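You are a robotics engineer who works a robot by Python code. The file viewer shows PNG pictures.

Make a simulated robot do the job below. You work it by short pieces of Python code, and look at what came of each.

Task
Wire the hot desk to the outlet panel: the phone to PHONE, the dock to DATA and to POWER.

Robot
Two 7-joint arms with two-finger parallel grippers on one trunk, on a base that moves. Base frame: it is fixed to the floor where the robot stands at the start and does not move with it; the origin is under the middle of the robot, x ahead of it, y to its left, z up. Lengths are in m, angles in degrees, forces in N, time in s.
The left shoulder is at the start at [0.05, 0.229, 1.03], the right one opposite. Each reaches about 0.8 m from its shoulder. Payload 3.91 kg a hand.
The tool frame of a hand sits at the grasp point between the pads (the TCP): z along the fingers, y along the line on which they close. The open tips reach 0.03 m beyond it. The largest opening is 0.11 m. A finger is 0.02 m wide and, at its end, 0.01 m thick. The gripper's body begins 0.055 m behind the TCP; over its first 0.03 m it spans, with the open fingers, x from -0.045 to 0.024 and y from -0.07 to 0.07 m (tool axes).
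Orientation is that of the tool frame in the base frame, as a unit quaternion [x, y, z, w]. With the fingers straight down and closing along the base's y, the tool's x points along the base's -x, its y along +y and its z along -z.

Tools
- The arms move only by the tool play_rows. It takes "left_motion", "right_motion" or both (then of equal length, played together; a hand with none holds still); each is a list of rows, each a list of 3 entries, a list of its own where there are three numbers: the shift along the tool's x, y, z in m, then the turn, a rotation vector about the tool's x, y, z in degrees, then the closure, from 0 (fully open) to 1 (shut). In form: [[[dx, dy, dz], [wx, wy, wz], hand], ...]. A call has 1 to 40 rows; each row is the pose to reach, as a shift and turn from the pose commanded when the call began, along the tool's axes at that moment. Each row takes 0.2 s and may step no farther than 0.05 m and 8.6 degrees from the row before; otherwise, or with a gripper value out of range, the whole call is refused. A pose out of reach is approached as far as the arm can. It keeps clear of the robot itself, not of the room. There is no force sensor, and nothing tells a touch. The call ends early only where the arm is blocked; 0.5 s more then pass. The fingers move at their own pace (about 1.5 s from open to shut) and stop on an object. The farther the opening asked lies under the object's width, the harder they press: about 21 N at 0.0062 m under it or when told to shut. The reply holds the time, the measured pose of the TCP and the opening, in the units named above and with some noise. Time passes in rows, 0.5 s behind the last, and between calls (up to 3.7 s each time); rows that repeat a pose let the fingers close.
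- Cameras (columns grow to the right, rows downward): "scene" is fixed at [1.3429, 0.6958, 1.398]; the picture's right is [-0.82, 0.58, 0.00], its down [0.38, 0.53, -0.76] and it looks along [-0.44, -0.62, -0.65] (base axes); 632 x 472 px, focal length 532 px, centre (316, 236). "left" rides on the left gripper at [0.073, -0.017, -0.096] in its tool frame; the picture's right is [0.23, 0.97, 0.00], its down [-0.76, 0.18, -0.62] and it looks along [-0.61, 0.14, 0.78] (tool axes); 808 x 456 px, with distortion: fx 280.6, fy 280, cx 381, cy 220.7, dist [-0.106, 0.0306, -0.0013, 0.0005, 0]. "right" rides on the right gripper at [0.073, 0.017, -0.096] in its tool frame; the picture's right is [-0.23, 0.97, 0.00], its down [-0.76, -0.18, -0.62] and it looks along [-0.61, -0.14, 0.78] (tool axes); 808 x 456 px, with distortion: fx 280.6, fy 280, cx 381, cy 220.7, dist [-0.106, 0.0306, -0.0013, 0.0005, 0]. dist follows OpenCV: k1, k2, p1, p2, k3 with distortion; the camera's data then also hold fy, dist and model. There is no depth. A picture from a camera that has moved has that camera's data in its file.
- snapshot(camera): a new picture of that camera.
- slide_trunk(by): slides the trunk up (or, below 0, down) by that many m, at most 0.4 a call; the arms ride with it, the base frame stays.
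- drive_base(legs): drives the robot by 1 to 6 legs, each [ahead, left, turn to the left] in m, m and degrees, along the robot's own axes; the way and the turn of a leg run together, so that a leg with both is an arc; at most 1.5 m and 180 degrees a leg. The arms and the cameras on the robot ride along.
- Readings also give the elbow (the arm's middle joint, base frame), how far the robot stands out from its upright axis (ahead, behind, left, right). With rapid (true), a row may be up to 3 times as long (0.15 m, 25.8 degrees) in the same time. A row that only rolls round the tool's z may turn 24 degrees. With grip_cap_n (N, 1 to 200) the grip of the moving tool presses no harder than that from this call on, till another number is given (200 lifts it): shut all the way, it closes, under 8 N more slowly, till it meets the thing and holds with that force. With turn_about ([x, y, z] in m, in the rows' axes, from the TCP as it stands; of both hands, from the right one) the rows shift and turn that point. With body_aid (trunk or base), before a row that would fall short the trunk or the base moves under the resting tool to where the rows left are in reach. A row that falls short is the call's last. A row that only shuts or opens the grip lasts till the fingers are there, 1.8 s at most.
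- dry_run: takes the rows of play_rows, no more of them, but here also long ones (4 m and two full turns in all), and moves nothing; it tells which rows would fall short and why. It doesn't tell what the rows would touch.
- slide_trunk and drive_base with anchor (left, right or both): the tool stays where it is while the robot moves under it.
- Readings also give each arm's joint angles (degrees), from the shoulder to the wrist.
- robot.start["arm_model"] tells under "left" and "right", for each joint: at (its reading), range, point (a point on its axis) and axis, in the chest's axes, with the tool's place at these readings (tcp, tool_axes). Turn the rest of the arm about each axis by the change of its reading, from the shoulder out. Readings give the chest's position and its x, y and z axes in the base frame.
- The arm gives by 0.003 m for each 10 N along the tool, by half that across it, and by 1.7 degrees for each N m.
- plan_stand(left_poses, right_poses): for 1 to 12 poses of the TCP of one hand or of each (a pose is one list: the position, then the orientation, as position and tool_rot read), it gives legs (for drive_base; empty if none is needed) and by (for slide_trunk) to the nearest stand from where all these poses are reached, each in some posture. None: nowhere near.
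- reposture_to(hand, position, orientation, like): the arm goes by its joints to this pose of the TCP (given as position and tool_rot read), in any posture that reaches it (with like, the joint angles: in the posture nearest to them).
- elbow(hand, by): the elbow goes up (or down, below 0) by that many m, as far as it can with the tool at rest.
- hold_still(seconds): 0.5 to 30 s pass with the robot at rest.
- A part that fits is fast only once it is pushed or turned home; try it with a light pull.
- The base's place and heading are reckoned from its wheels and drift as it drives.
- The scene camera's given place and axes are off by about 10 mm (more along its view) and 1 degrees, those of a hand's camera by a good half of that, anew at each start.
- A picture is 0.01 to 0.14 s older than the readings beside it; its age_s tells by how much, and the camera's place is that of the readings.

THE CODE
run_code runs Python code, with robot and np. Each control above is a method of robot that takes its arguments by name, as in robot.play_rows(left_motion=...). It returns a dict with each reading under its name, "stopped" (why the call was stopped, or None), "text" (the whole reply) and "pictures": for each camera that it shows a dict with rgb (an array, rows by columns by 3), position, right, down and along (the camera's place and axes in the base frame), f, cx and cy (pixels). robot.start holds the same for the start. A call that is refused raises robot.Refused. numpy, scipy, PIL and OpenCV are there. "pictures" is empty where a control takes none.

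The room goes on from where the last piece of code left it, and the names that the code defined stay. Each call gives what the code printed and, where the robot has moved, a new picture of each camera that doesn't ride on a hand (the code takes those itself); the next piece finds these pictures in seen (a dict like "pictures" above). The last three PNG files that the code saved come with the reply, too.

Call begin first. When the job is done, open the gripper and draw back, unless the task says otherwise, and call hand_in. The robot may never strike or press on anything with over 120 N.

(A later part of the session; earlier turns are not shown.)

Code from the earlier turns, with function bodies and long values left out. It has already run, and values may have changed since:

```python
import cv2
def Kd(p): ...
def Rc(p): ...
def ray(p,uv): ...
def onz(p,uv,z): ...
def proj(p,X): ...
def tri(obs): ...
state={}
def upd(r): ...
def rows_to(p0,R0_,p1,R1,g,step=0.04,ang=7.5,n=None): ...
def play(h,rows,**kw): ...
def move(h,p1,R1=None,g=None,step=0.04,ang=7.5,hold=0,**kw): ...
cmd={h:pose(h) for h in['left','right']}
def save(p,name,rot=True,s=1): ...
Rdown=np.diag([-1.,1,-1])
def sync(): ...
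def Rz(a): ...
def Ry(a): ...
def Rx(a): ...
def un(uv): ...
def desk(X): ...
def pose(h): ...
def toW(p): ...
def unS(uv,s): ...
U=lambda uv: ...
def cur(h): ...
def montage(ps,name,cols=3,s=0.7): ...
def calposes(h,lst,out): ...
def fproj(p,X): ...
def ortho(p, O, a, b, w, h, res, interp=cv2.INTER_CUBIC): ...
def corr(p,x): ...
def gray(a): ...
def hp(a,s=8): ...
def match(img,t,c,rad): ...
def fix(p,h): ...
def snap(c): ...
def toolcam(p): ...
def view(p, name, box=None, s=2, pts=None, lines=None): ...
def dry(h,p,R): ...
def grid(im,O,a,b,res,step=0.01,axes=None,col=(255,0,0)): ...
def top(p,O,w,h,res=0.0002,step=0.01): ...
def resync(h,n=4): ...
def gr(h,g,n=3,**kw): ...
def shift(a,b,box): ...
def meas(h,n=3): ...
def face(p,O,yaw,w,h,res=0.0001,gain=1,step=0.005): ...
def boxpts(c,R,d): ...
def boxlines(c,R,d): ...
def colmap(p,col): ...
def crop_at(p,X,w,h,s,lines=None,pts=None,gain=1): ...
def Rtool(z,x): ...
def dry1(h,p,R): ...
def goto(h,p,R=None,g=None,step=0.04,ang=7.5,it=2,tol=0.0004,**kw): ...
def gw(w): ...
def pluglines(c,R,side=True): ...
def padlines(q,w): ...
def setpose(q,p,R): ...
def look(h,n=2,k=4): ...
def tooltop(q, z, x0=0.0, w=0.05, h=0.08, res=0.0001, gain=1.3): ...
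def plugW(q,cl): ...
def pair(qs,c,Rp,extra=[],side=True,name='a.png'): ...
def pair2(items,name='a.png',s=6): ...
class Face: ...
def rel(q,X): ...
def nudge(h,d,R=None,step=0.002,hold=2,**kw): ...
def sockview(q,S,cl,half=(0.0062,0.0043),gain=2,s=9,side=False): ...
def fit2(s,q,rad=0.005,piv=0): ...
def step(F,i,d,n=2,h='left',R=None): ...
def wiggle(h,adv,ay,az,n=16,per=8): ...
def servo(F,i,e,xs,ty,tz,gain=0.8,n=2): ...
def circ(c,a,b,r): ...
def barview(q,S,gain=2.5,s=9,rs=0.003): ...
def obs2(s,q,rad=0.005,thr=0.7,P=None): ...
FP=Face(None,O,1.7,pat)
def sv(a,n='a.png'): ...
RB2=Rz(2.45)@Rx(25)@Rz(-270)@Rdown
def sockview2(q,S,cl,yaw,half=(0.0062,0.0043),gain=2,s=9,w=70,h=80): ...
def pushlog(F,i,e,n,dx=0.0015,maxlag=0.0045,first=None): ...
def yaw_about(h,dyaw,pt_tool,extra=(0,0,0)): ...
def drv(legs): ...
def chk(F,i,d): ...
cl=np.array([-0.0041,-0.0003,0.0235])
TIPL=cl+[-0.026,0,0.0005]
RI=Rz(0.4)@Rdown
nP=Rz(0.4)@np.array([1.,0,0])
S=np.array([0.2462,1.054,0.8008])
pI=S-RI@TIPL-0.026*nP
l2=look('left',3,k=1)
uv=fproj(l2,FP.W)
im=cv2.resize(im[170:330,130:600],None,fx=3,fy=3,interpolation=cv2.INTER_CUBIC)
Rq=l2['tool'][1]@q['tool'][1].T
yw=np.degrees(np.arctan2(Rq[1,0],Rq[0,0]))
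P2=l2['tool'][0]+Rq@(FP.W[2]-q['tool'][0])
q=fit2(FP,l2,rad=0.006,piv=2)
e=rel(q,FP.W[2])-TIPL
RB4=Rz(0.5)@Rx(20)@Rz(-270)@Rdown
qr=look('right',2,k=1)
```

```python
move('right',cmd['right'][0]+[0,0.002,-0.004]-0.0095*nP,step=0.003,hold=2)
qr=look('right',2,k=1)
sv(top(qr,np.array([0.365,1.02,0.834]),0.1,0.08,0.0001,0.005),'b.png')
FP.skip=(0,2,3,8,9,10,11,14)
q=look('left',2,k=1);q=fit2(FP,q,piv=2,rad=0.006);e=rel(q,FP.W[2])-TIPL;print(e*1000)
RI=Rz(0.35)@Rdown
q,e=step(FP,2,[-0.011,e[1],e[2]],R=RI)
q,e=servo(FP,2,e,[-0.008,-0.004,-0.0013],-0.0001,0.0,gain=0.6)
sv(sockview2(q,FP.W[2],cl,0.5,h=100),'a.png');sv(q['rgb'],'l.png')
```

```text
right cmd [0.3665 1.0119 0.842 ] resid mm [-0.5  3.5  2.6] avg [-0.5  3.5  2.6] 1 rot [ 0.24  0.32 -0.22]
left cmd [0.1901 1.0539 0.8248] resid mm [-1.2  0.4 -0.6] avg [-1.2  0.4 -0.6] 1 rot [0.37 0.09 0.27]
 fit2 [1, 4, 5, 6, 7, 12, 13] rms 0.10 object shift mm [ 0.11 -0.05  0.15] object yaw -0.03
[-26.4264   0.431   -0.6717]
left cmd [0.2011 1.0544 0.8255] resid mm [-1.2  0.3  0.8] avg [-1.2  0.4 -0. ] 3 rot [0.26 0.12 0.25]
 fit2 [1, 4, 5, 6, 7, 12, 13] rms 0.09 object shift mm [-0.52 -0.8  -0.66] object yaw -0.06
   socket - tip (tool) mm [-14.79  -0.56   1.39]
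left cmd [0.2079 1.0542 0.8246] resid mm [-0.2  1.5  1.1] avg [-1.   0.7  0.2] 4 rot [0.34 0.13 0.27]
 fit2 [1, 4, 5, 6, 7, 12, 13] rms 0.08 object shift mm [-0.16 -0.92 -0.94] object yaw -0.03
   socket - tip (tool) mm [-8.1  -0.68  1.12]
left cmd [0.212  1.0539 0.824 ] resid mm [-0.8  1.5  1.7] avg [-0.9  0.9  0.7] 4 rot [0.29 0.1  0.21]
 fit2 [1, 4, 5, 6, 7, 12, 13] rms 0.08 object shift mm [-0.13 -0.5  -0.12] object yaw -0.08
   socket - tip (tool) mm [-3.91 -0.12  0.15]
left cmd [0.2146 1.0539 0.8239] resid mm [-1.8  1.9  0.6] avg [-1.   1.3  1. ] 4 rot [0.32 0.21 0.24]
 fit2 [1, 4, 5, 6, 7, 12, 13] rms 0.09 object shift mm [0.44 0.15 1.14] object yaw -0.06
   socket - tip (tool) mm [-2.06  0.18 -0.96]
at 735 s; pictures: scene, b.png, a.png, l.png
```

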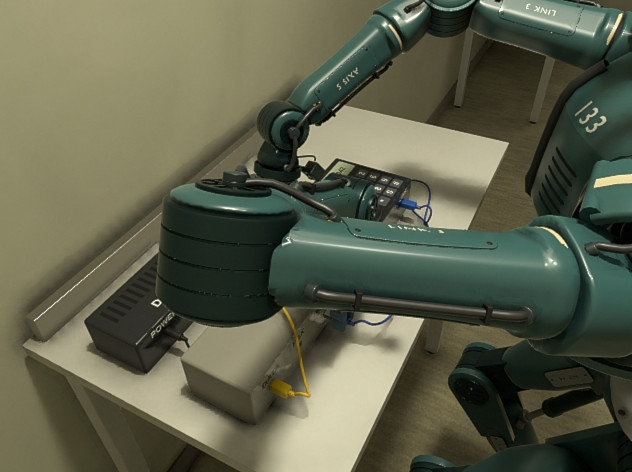

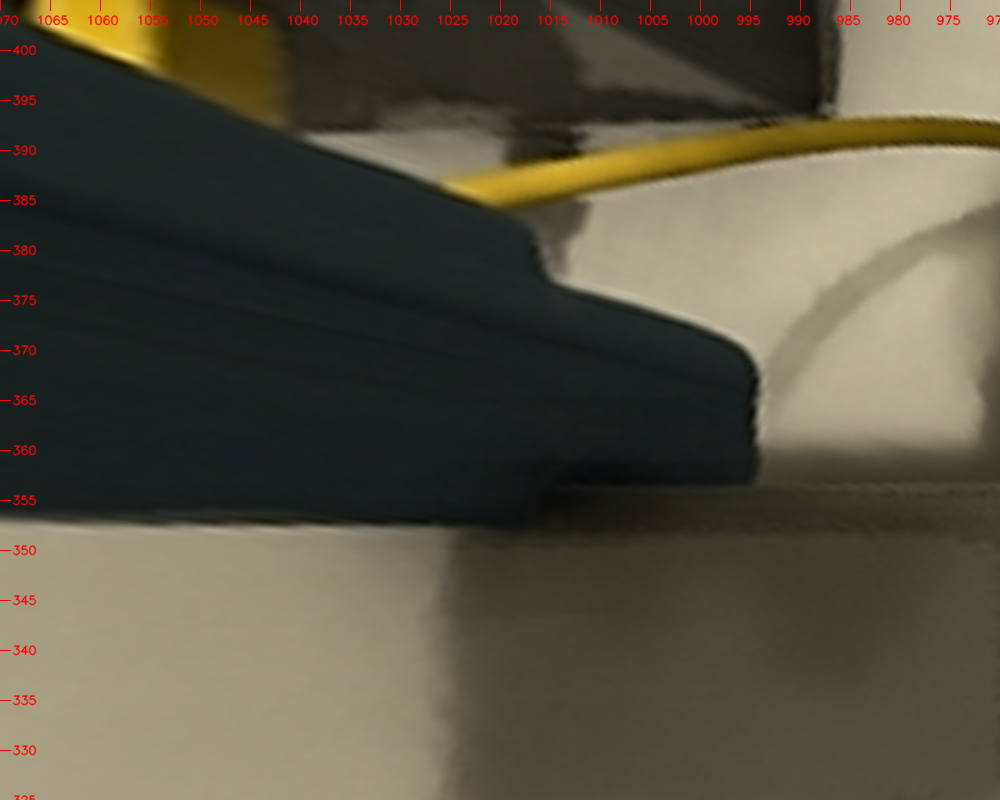

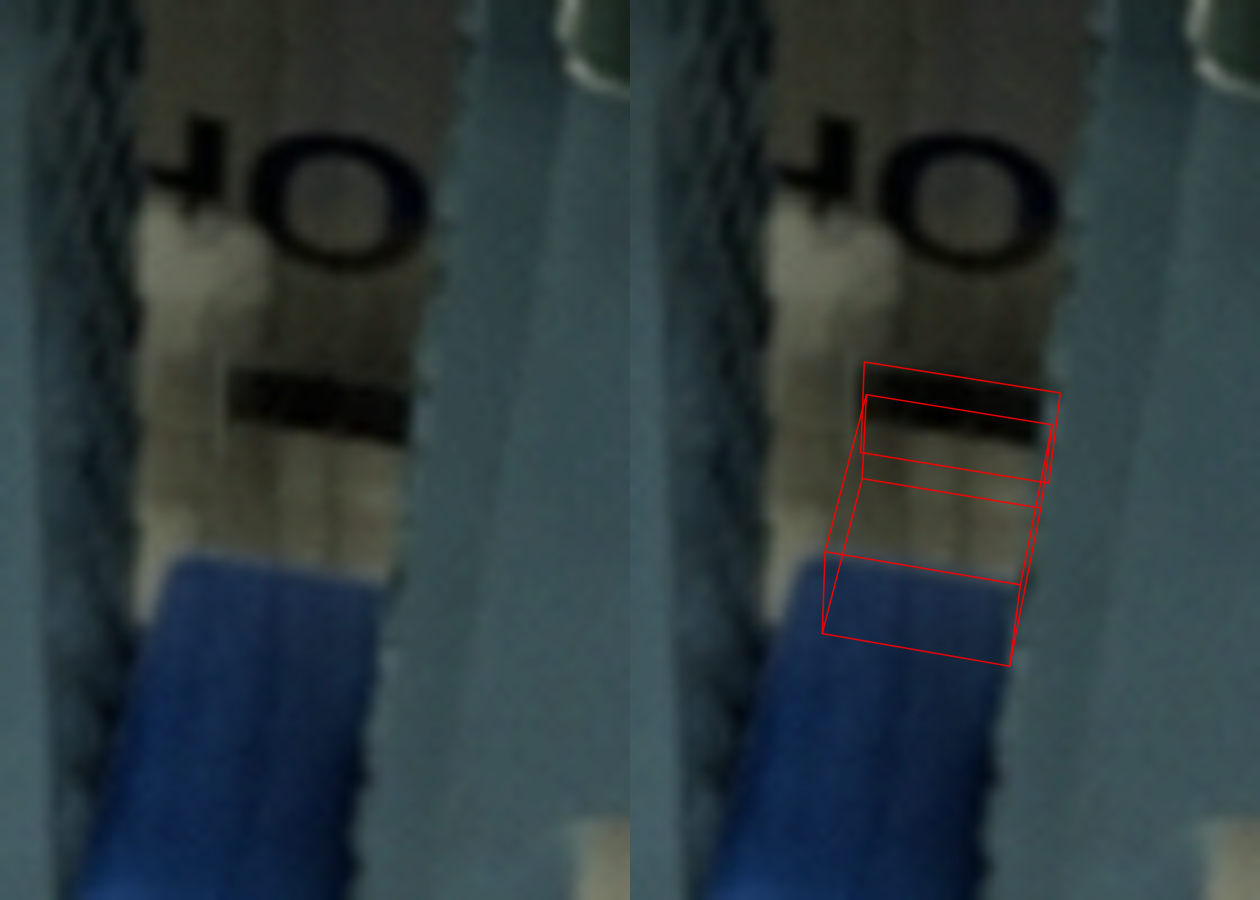

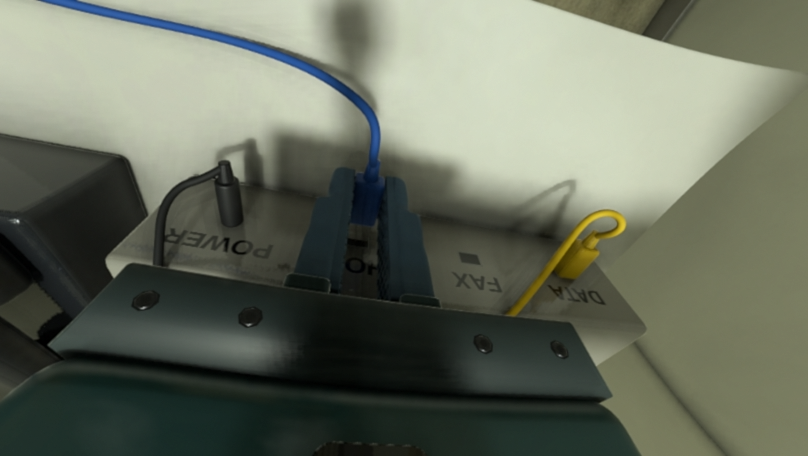

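```python
q,e=step(FP,2,[-0.0008,0.0,-0.0007])
for k in range(3):
    if abs(e[2])<0.0004 and abs(e[1])<0.0004: break
    q,e=step(FP,2,[0,0.6*e[1],0.6*(e[2])])
if abs(e[2])<0.0005 and abs(e[1])<0.0005:
    q,e=pushlog(FP,2,e,6,maxlag=0.003)
sv(sockview2(q,FP.W[2],cl,0.5,h=100),'a.png')
```

```text
left cmd [0.2154 1.0539 0.8246] resid mm [-0.9  1.5  0.8] avg [-0.9  1.6  1. ] 4 rot [0.37 0.14 0.29]
 fit2 [1, 4, 5, 6, 7, 12, 13] rms 0.10 object shift mm [0.19 0.97 0.86] object yaw -0.02
   socket - tip (tool) mm [-0.91  0.65  0.06]
left cmd [0.2154 1.0543 0.8245] resid mm [-1.7  1.5  0.2] avg [-1.3  1.6  0.8] 4 rot [0.37 0.2  0.26]
 fit2 [1, 4, 5, 6, 7, 12, 13] rms 0.11 object shift mm [0.29 0.46 0.72] object yaw -0.07
   socket - tip (tool) mm [-1.39 -0.23 -0.09]
cmd 1.5 e [ 0.34 -0.52 -0.02] lost -0.2 res(tool) [1.4 1.2 0.2] w 0.0143 ms 0.10 object shift mm [-0.01  0.24  0.25] object yaw -0.01
cmd 3.0 e [ 1.76 -0.05 -0.05] lost -0.2 res(tool) [ 2.3  1.5 -0.7] w 0.0143 ] rms 0.08 object shift mm [0.28 0.51 0.35] object yaw -0.03
cmd 4.5 e [ 3.24 -0.03 -0.29] lost -0.1 res(tool) [ 0.8  1.1 -0.3] w 0.0143 ] rms 0.09 object shift mm [0.27 0.21 0.45] object yaw -0.08
cmd 6.0 e [ 4.45 -0.11 -0.35] lost 0.2 res(tool) [ 1.7  0.7 -0.8] w 0.0143 3] rms 0.09 object shift mm [0.5  0.11 0.52] object yaw 0.01
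cmd 7.5 e [ 6.45 -0.28 -0.31] lost -0.3 res(tool) [ 0.9  1.3 -0.3] w 0.0143 ms 0.12 object shift mm [ 0.12 -0.09  0.59] object yaw -0.04
cmd 9.0 e [ 7.16 -0.29 -0.35] lost 0.5 res(tool) [ 1.6  1.6 -0.3] w 0.0143 ] rms 0.12 object shift mm [0.72 0.03 0.37] object yaw -0.08
at 741 s; pictures: scene, a.png
```

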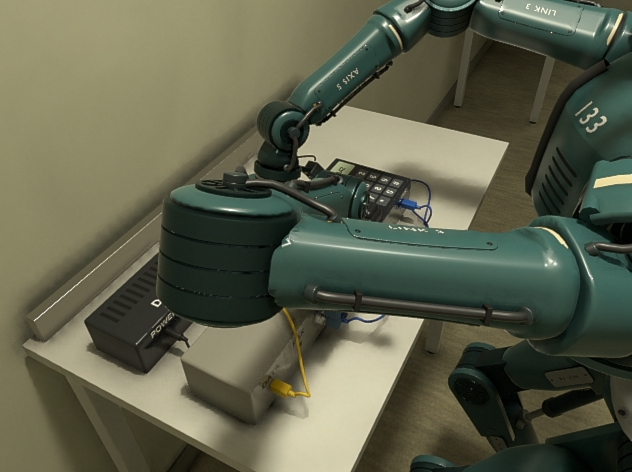

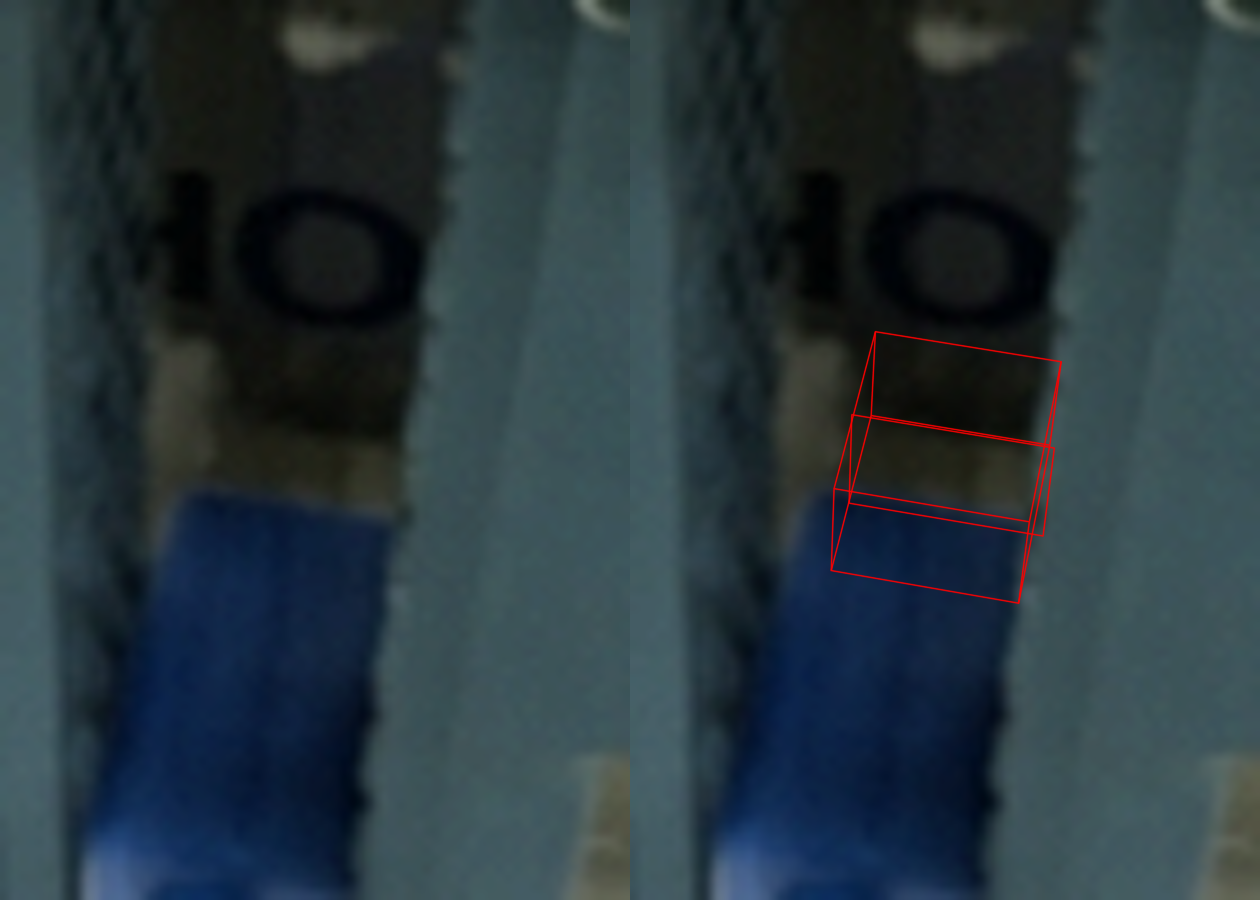

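```python
move('right',cmd['right'][0]-0.001*nP,step=0.0015,hold=0)
q,e=pushlog(FP,2,e,7,dx=0.0012,maxlag=0.0042)
sv(sockview2(q,FP.W[2],cl,0.5,h=100),'a.png')
```

```text
cmd 1.2 e [ 7.65 -0.42 -0.27] lost 0.7 res(tool) [ 1.8  2.2 -0.4] w 0.0143 ] rms 0.14 object shift mm [1.13 0.18 0.23] object yaw -0.06
cmd 2.4 e [ 8.07 -0.38 -0.28] lost 1.5 res(tool) [3.1 1.2 0.6] w 0.0143 ] rms 0.13 object shift mm [1.54 0.41 0.02] object yaw -0.07
cmd 3.6 e [ 8.28 -0.37 -0.29] lost 2.5 res(tool) [4.1 1.1 0.7] w 0.0143 ms 0.14 object shift mm [ 1.75  0.3  -0.09] object yaw -0.04
cmd 4.8 e [ 8.95 -0.21 -0.33] lost 3.0 res(tool) [ 4.5  1.  -0.1] w 0.0143 ] rms 0.12 object shift mm [1.54 0.45 0.09] object yaw -0.10
cmd 6.0 e [ 9.36 -0.2  -0.3 ] lost 3.8 res(tool) [ 6.2  0.4 -0.8] w 0.0143 ] rms 0.12 object shift mm [1.33 0.15 0.2 ] object yaw -0.12
cmd 7.2 e [11.38 -0.19 -0.32] lost 3.0 res(tool) [5.6 1.1 0.5] w 0.0143 3] rms 0.11 object shift mm [0.16 0.25 0.34] object yaw 0.01
cmd 8.4 e [12.44 -0.26 -0.29] lost 3.1 res(tool) [5.3 0.1 0.1] w 0.0143 ms 0.11 object shift mm [ 0.1  -0.18  0.41] object yaw -0.06
at 746 s; pictures: scene, a.png
```

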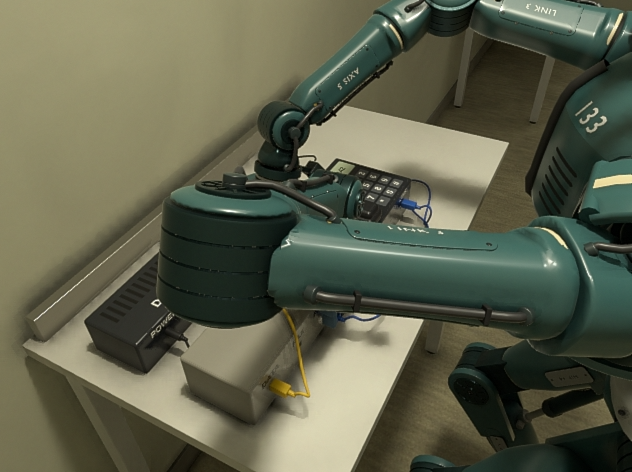

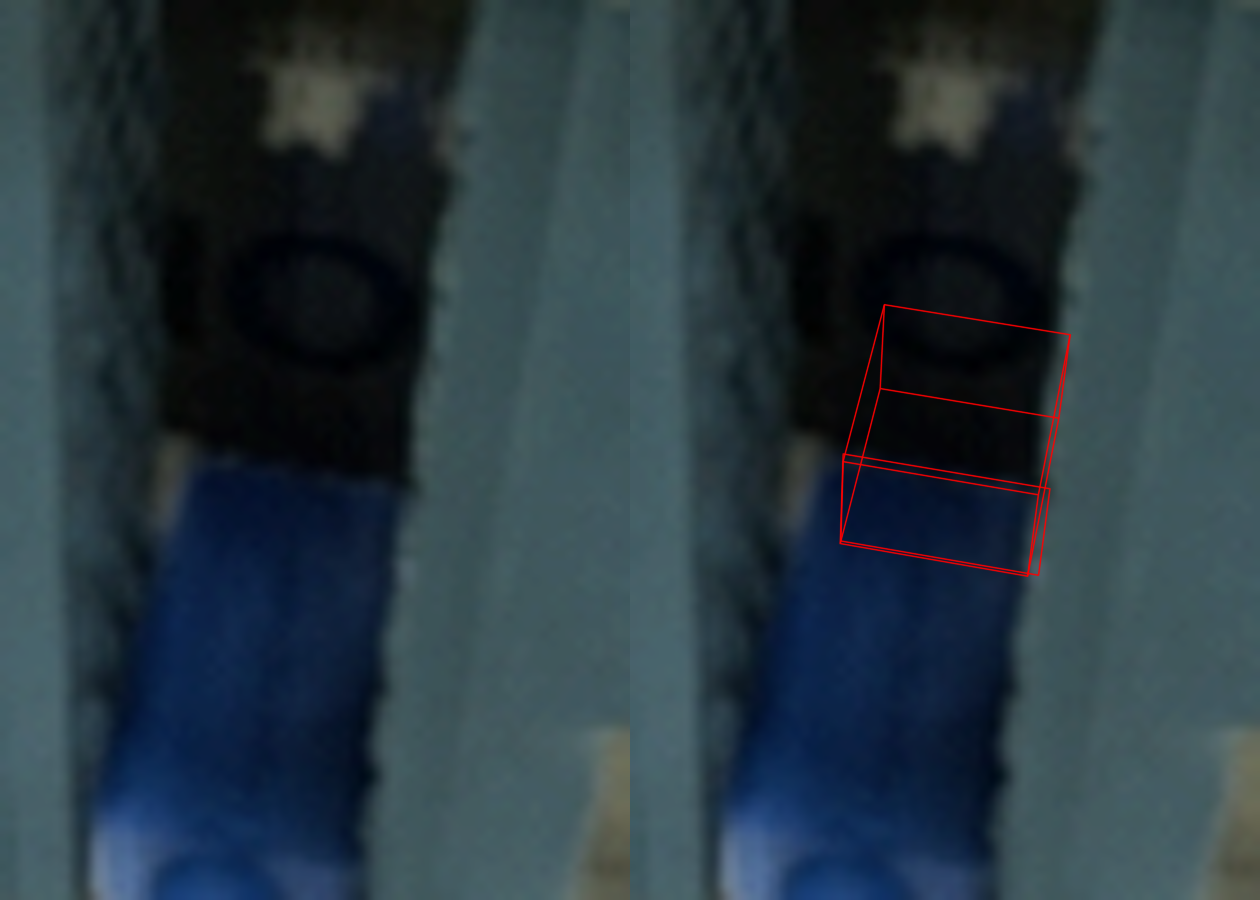

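```python
q,e=pushlog(FP,2,e,4,dx=0.001,maxlag=0.0015)
```

```text
cmd 1.0 e [13.19 -0.32 -0.28] lost 0.3 res(tool) [ 4.4  1.3 -0.5] w 0.0143 ms 0.12 object shift mm [ 0.38 -0.22  0.25] object yaw -0.06
cmd 2.0 e [13.39 -0.33 -0.29] lost 1.0 res(tool) [ 5.2  1.4 -0.5] w 0.0143 ms 0.13 object shift mm [ 1.29 -0.07  0.02] object yaw -0.07
cmd 3.0 e [13.47 -0.27 -0.35] lost 2.0 res(tool) [ 5.4  1.8 -0.5] w 0.0143 ms 0.13 object shift mm [ 1.96 -0.06  0.07] object yaw -0.16
at 749 s; pictures: scene
```

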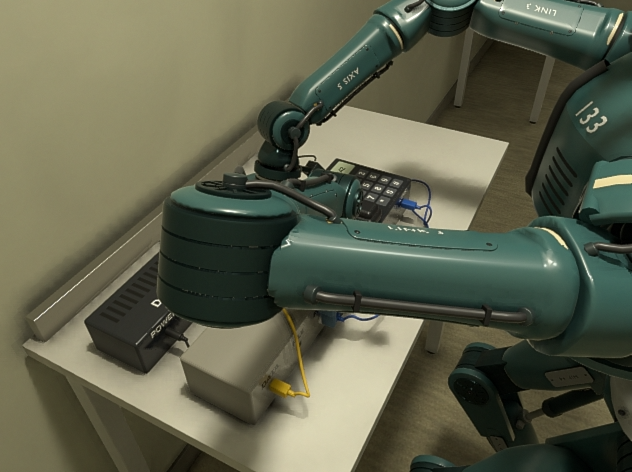

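```python
nudge('left',[0.0025,0,0],hold=0)
move('right',cmd['right'][0]+0.003*nP,step=0.0015,hold=0)
nudge('left',[0.0025,0,0],hold=0)
move('right',cmd['right'][0]+0.006*nP,step=0.003,hold=0)
q,e=chk(FP,2,[0.001,0,0])
for k in range(2): q,e=chk(FP,2,[0.0014,0,0])
```

```text
left cmd [0.2298 1.0543 0.8245] resid mm [ 0.2  1.  -0. ] avg [ 0.2  1.  -0. ] 1 rot [0.26 0.   0.3 ]
 fit2 [1, 4, 5, 6, 7, 12, 13] rms 0.10 object shift mm [ 1.42 -0.3   0.28] object yaw 0.01
   e [13.48 -0.3  -0.36]
left cmd [0.2284 1.0543 0.8245] resid mm [ 1.2  0.7 -0.3] avg [ 1.2  0.7 -0.3] 1 rot [ 0.13 -0.1   0.11]
 fit2 [1, 4, 5, 6, 7, 12, 13] rms 0.12 object shift mm [ 1.15 -0.7  -0.04] object yaw -0.15
   e [13.4  -0.32 -0.32]
left cmd [0.227  1.0543 0.8245] resid mm [1.4 1.1 0.8] avg [1.4 1.1 0.8] 1 rot [ 0.27 -0.13  0.35]
 fit2 [1, 4, 5, 6, 7, 12, 13] rms 0.10 object shift mm [-0.02 -0.17  1.06] object yaw -0.28
   e [13.38 -0.24 -0.32]
at 754 s; pictures: scene
```

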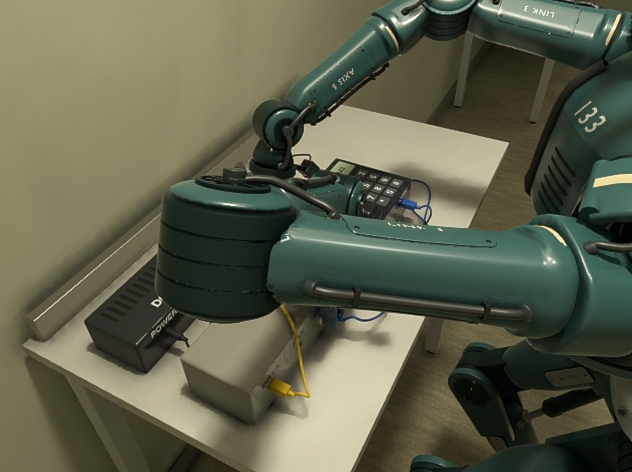

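```python
q,e=chk(FP,2,[-0.0035,0,0])
nudge('left',[0.0007,0,0],hold=0)
gr('left',gw(0.026),3)
p=cmd['right'][0];move('right',p-0.10*RB4[:,2],step=0.01)
move('right',[0.36,0.85,1.06],Rz(-240)@Rdown,g=gw(0.06),step=0.03)
p=cmd['left'][0];move('left',p+[-0.004,0,0.05],step=0.008)
move('left',p+[-0.04,0,0.075],g=gw(0.09),step=0.02,hold=6)
ql=look('left',3,k=1);sv(ql['rgb'],'l.png')
qr=look('right',3,k=1);sv(qr['rgb'],'r.png')
```

```text
left cmd [0.2305 1.0544 0.8245] resid mm [-1.9  1.3  0.2] avg [-1.9  1.3  0.2] 1 rot [0.3  0.37 0.29]
 fit2 [1, 4, 5, 6, 7, 12, 13] rms 0.10 object shift mm [-0.02  0.07  0.24] object yaw -0.30
   e [13.34 -0.25 -0.25]
width 0.0257
left cmd [0.1898 1.0543 0.8995] resid mm [-0.   2.  -0.5] avg [-0.   2.  -0.5] 1 rot [ 0.37 -0.09  0.28]
right cmd [0.36 0.85 1.06] resid mm [0.8 1.2 3.1] avg [0.8 1.2 3.1] 1 rot [ 0.42  0.44 -0.11]
at 765 s; pictures: scene, l.png, r.png
```

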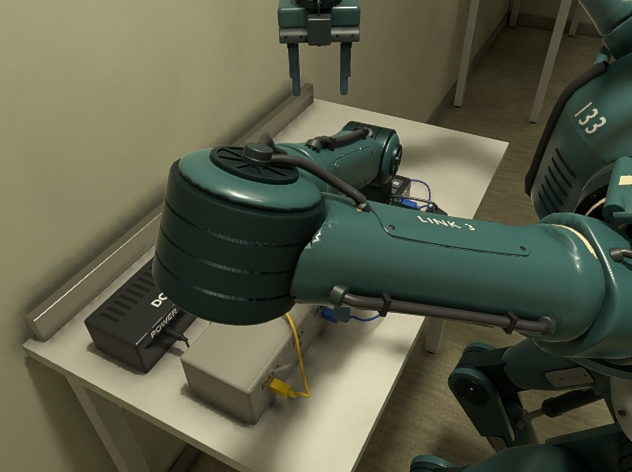

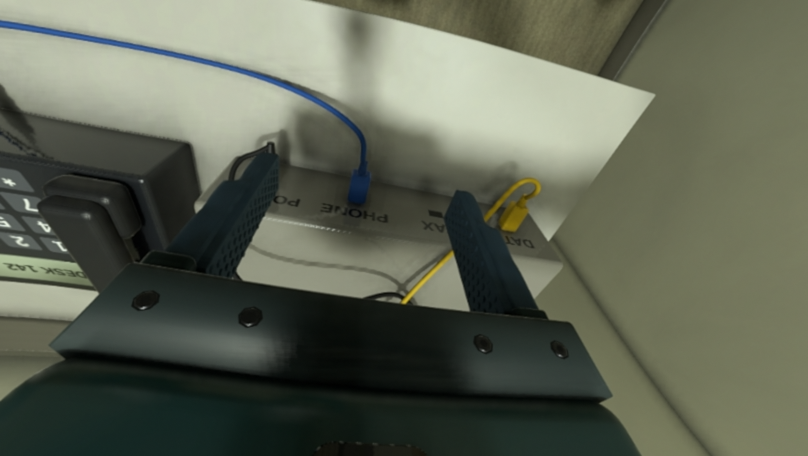

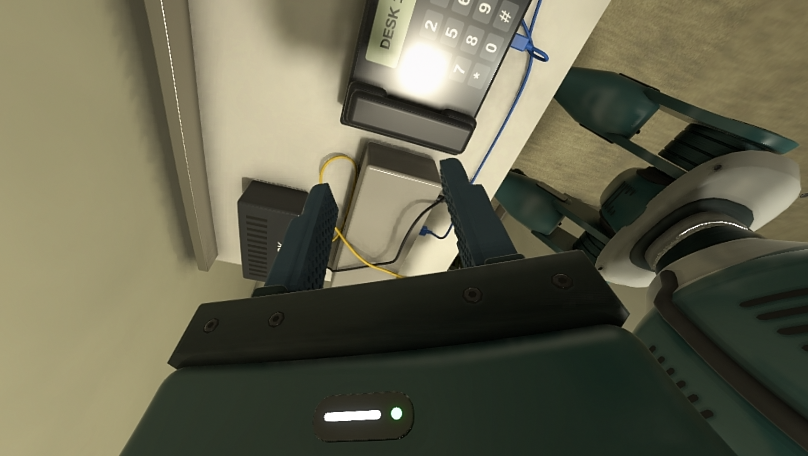

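```python
move('left',[0.20,1.10,1.02],step=0.03)
print(dry1('left',[0.22,1.33,1.10],Rz(0)@Rdown))
move('left',[0.22,1.33,1.10],Rz(0)@Rdown,g=0.0,step=0.03)
RV=Rz(-268)@Rdown
move('right',[0.225,0.80,0.99],RV,g=0.0,step=0.03,hold=2)
q1=look('right',3,k=1)
move('right',[0.225,1.02,0.98],RV,step=0.03,hold=2)
q2=look('right',3,k=1)
move('right',[0.225,1.13,0.98],Rz(2)@Rx(10)@Rz(-270)@Rdown,step=0.03,hold=2)
q3=look('right',3,k=1)
print(dry1('right',[0.40,1.07,0.97],RB2))
ims=[top(q1,np.array([0.23,0.7575,0.806]),0.06,0.07,0.0002,0.01),top(q2,np.array([0.23,0.985,0.806]),0.06,0.07,0.0002,0.01),top(q2,np.array([0.23,1.055,0.806]),0.06,0.07,0.0002,0.01),top(q3,np.array([0.23,1.195,0.806]),0.06,0.07,0.0002,0.01)]
sv(np.clip(np.hstack(ims)*1.3,0,255).astype(np.uint8),'a.png');sv(q2['rgb'],'r.png');sv(q1['rgb'],'r0.png')
```

```text
every row is in reach
right cmd [0.225 0.8   0.99 ] resid mm [-0.7  5.9  2.8] avg [-0.7  5.9  2.8] 1 rot [0.34 0.12 0.01]
right cmd [0.225 1.02  0.98 ] resid mm [0.3 1.1 3.7] avg [0.3 1.1 3.7] 1 rot [0.17 0.26 0.17]
right cmd [0.225 1.13  0.98 ] resid mm [0.9 2.2 4.4] avg [0.9 2.2 4.4] 1 rot [-0.03  0.32 -0.23]
every row is in reach
at 774 s; pictures: scene, a.png, r.png, r0.png
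```

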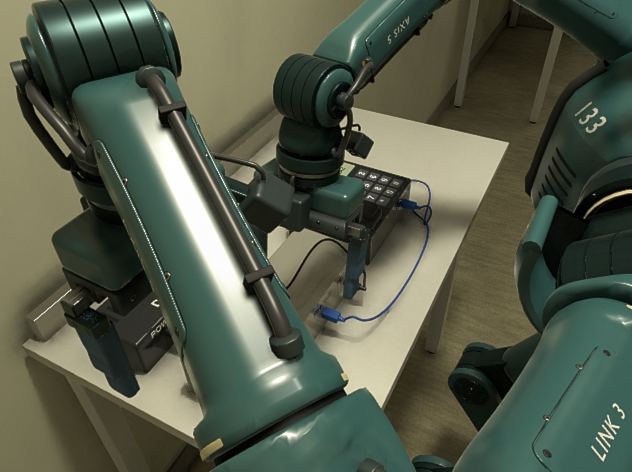

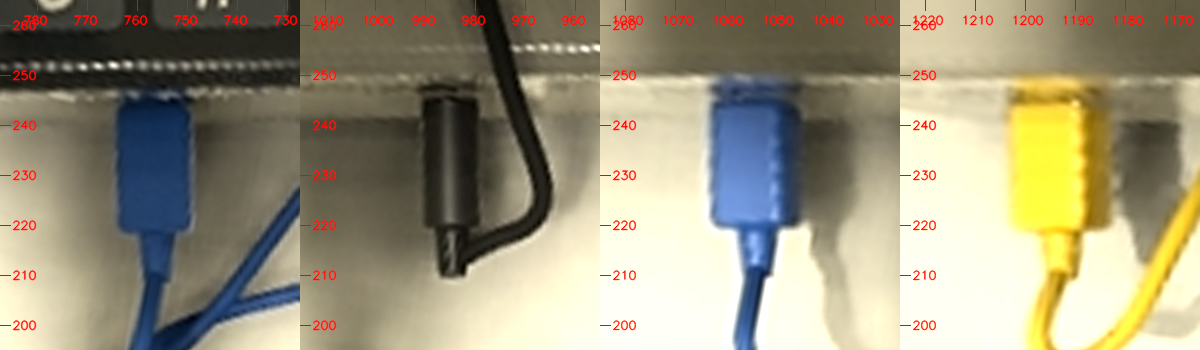

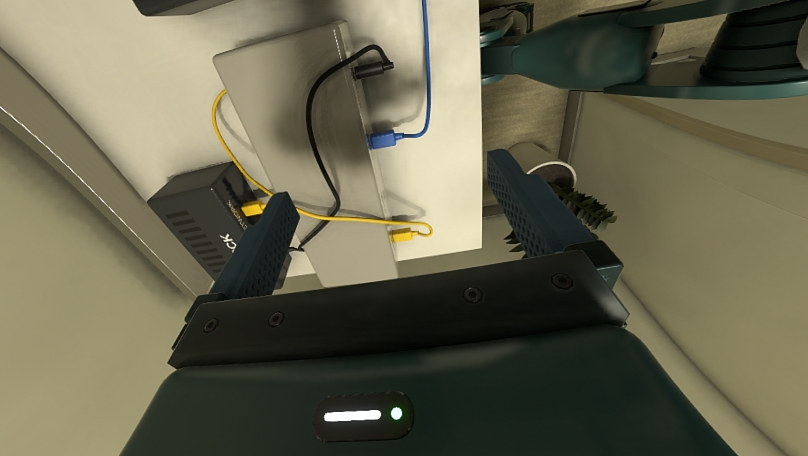

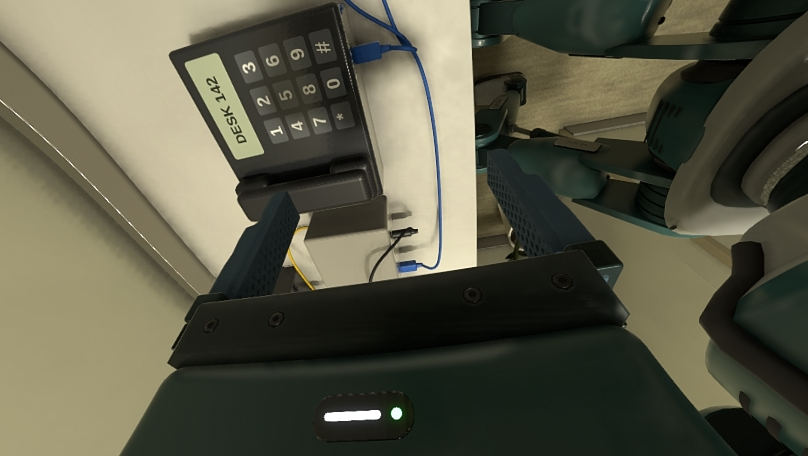

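```python
move('right',[0.30,1.08,1.0],RB2,step=0.03)
move('right',[0.395,1.09,0.97],RB2,step=0.03,hold=2)
q4=look('right',3,k=1)
sv(np.clip(top(q4,np.array([0.41,1.145,0.806]),0.16,0.08,0.0002,0.01)*1.4,0,255).astype(np.uint8),'a.png')
move('right',[0.33,0.85,1.08],Rz(-230)@Rdown,step=0.03)
move('right',[0.22,0.58,1.15],Rz(-180)@Rdown,step=0.03)
print(dry1('left',[0.22,0.92,1.22],Rz(0)@Rdown))
move('left',[0.24,1.15,1.15],Rz(0)@Rdown,step=0.03)
move('left',[0.22,0.92,1.22],Rz(0)@Rdown,step=0.03,hold=2)
s=snap('scene')
print(robot.start['pictures'].keys())
s0=toW(robot.start['pictures']['scene'])
sv(np.hstack([s0['rgb'],s['rgb']]),'s.png')
sv(np.hstack([top(s_,np.array([0.38,1.0,0.828]),0.66,0.40,0.001,0.05) for s_ in (s0,s)]),'b.png')
```

```text
right cmd [0.395 1.09  0.97 ] resid mm [0.5 2.5 6.7] avg [0.5 2.5 6.7] 1 rot [0.18 0.6  0.09]
every row is in reach
dict_keys(['scene', 'right', 'left'])
at 786 s; pictures: scene, a.png, s.png, b.png
```

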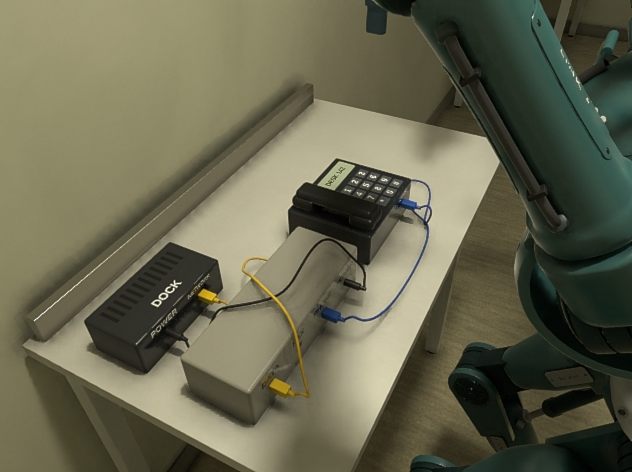

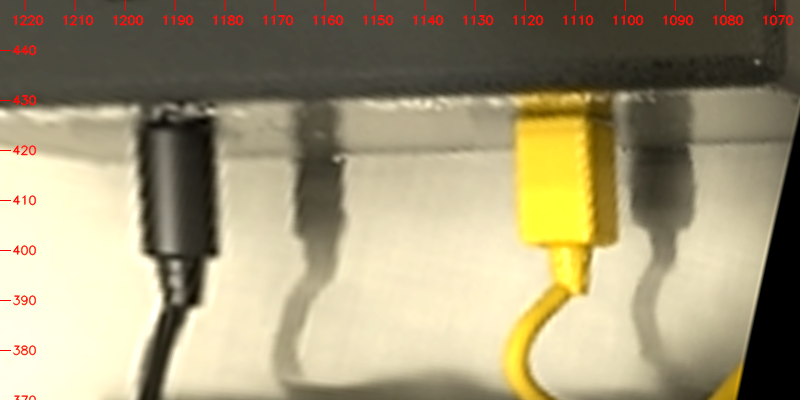

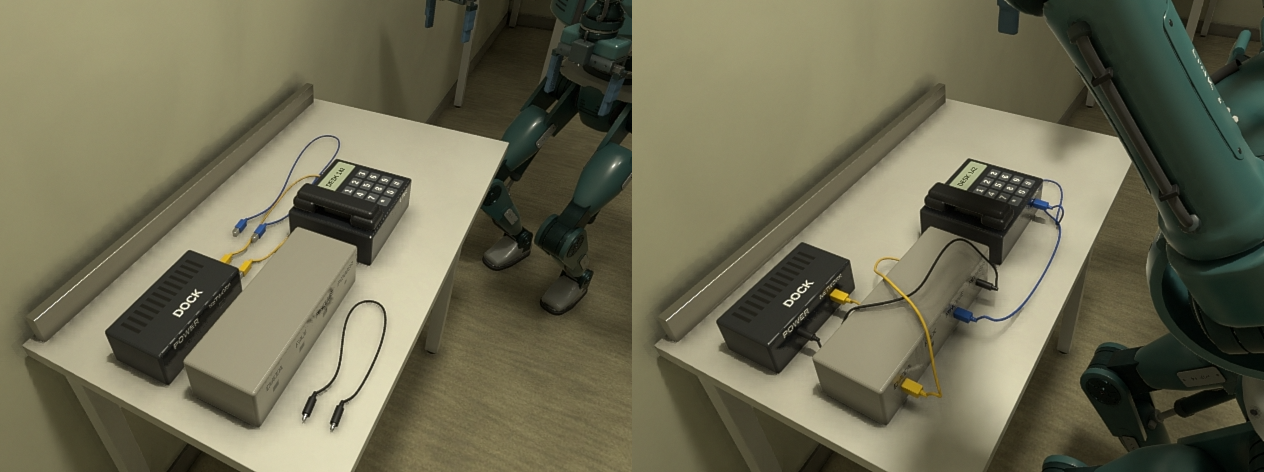

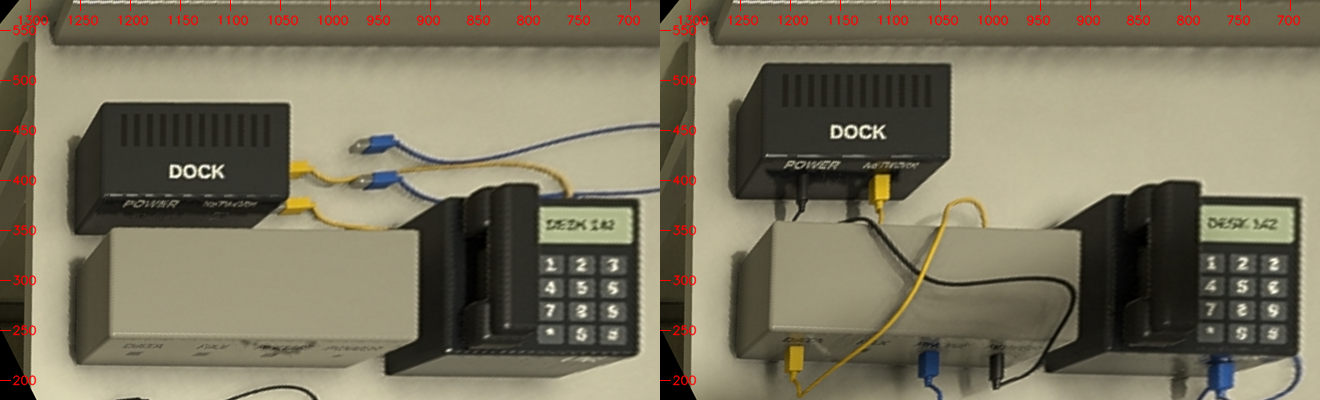

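Request:
hand_in()

```text
Handed in.
```

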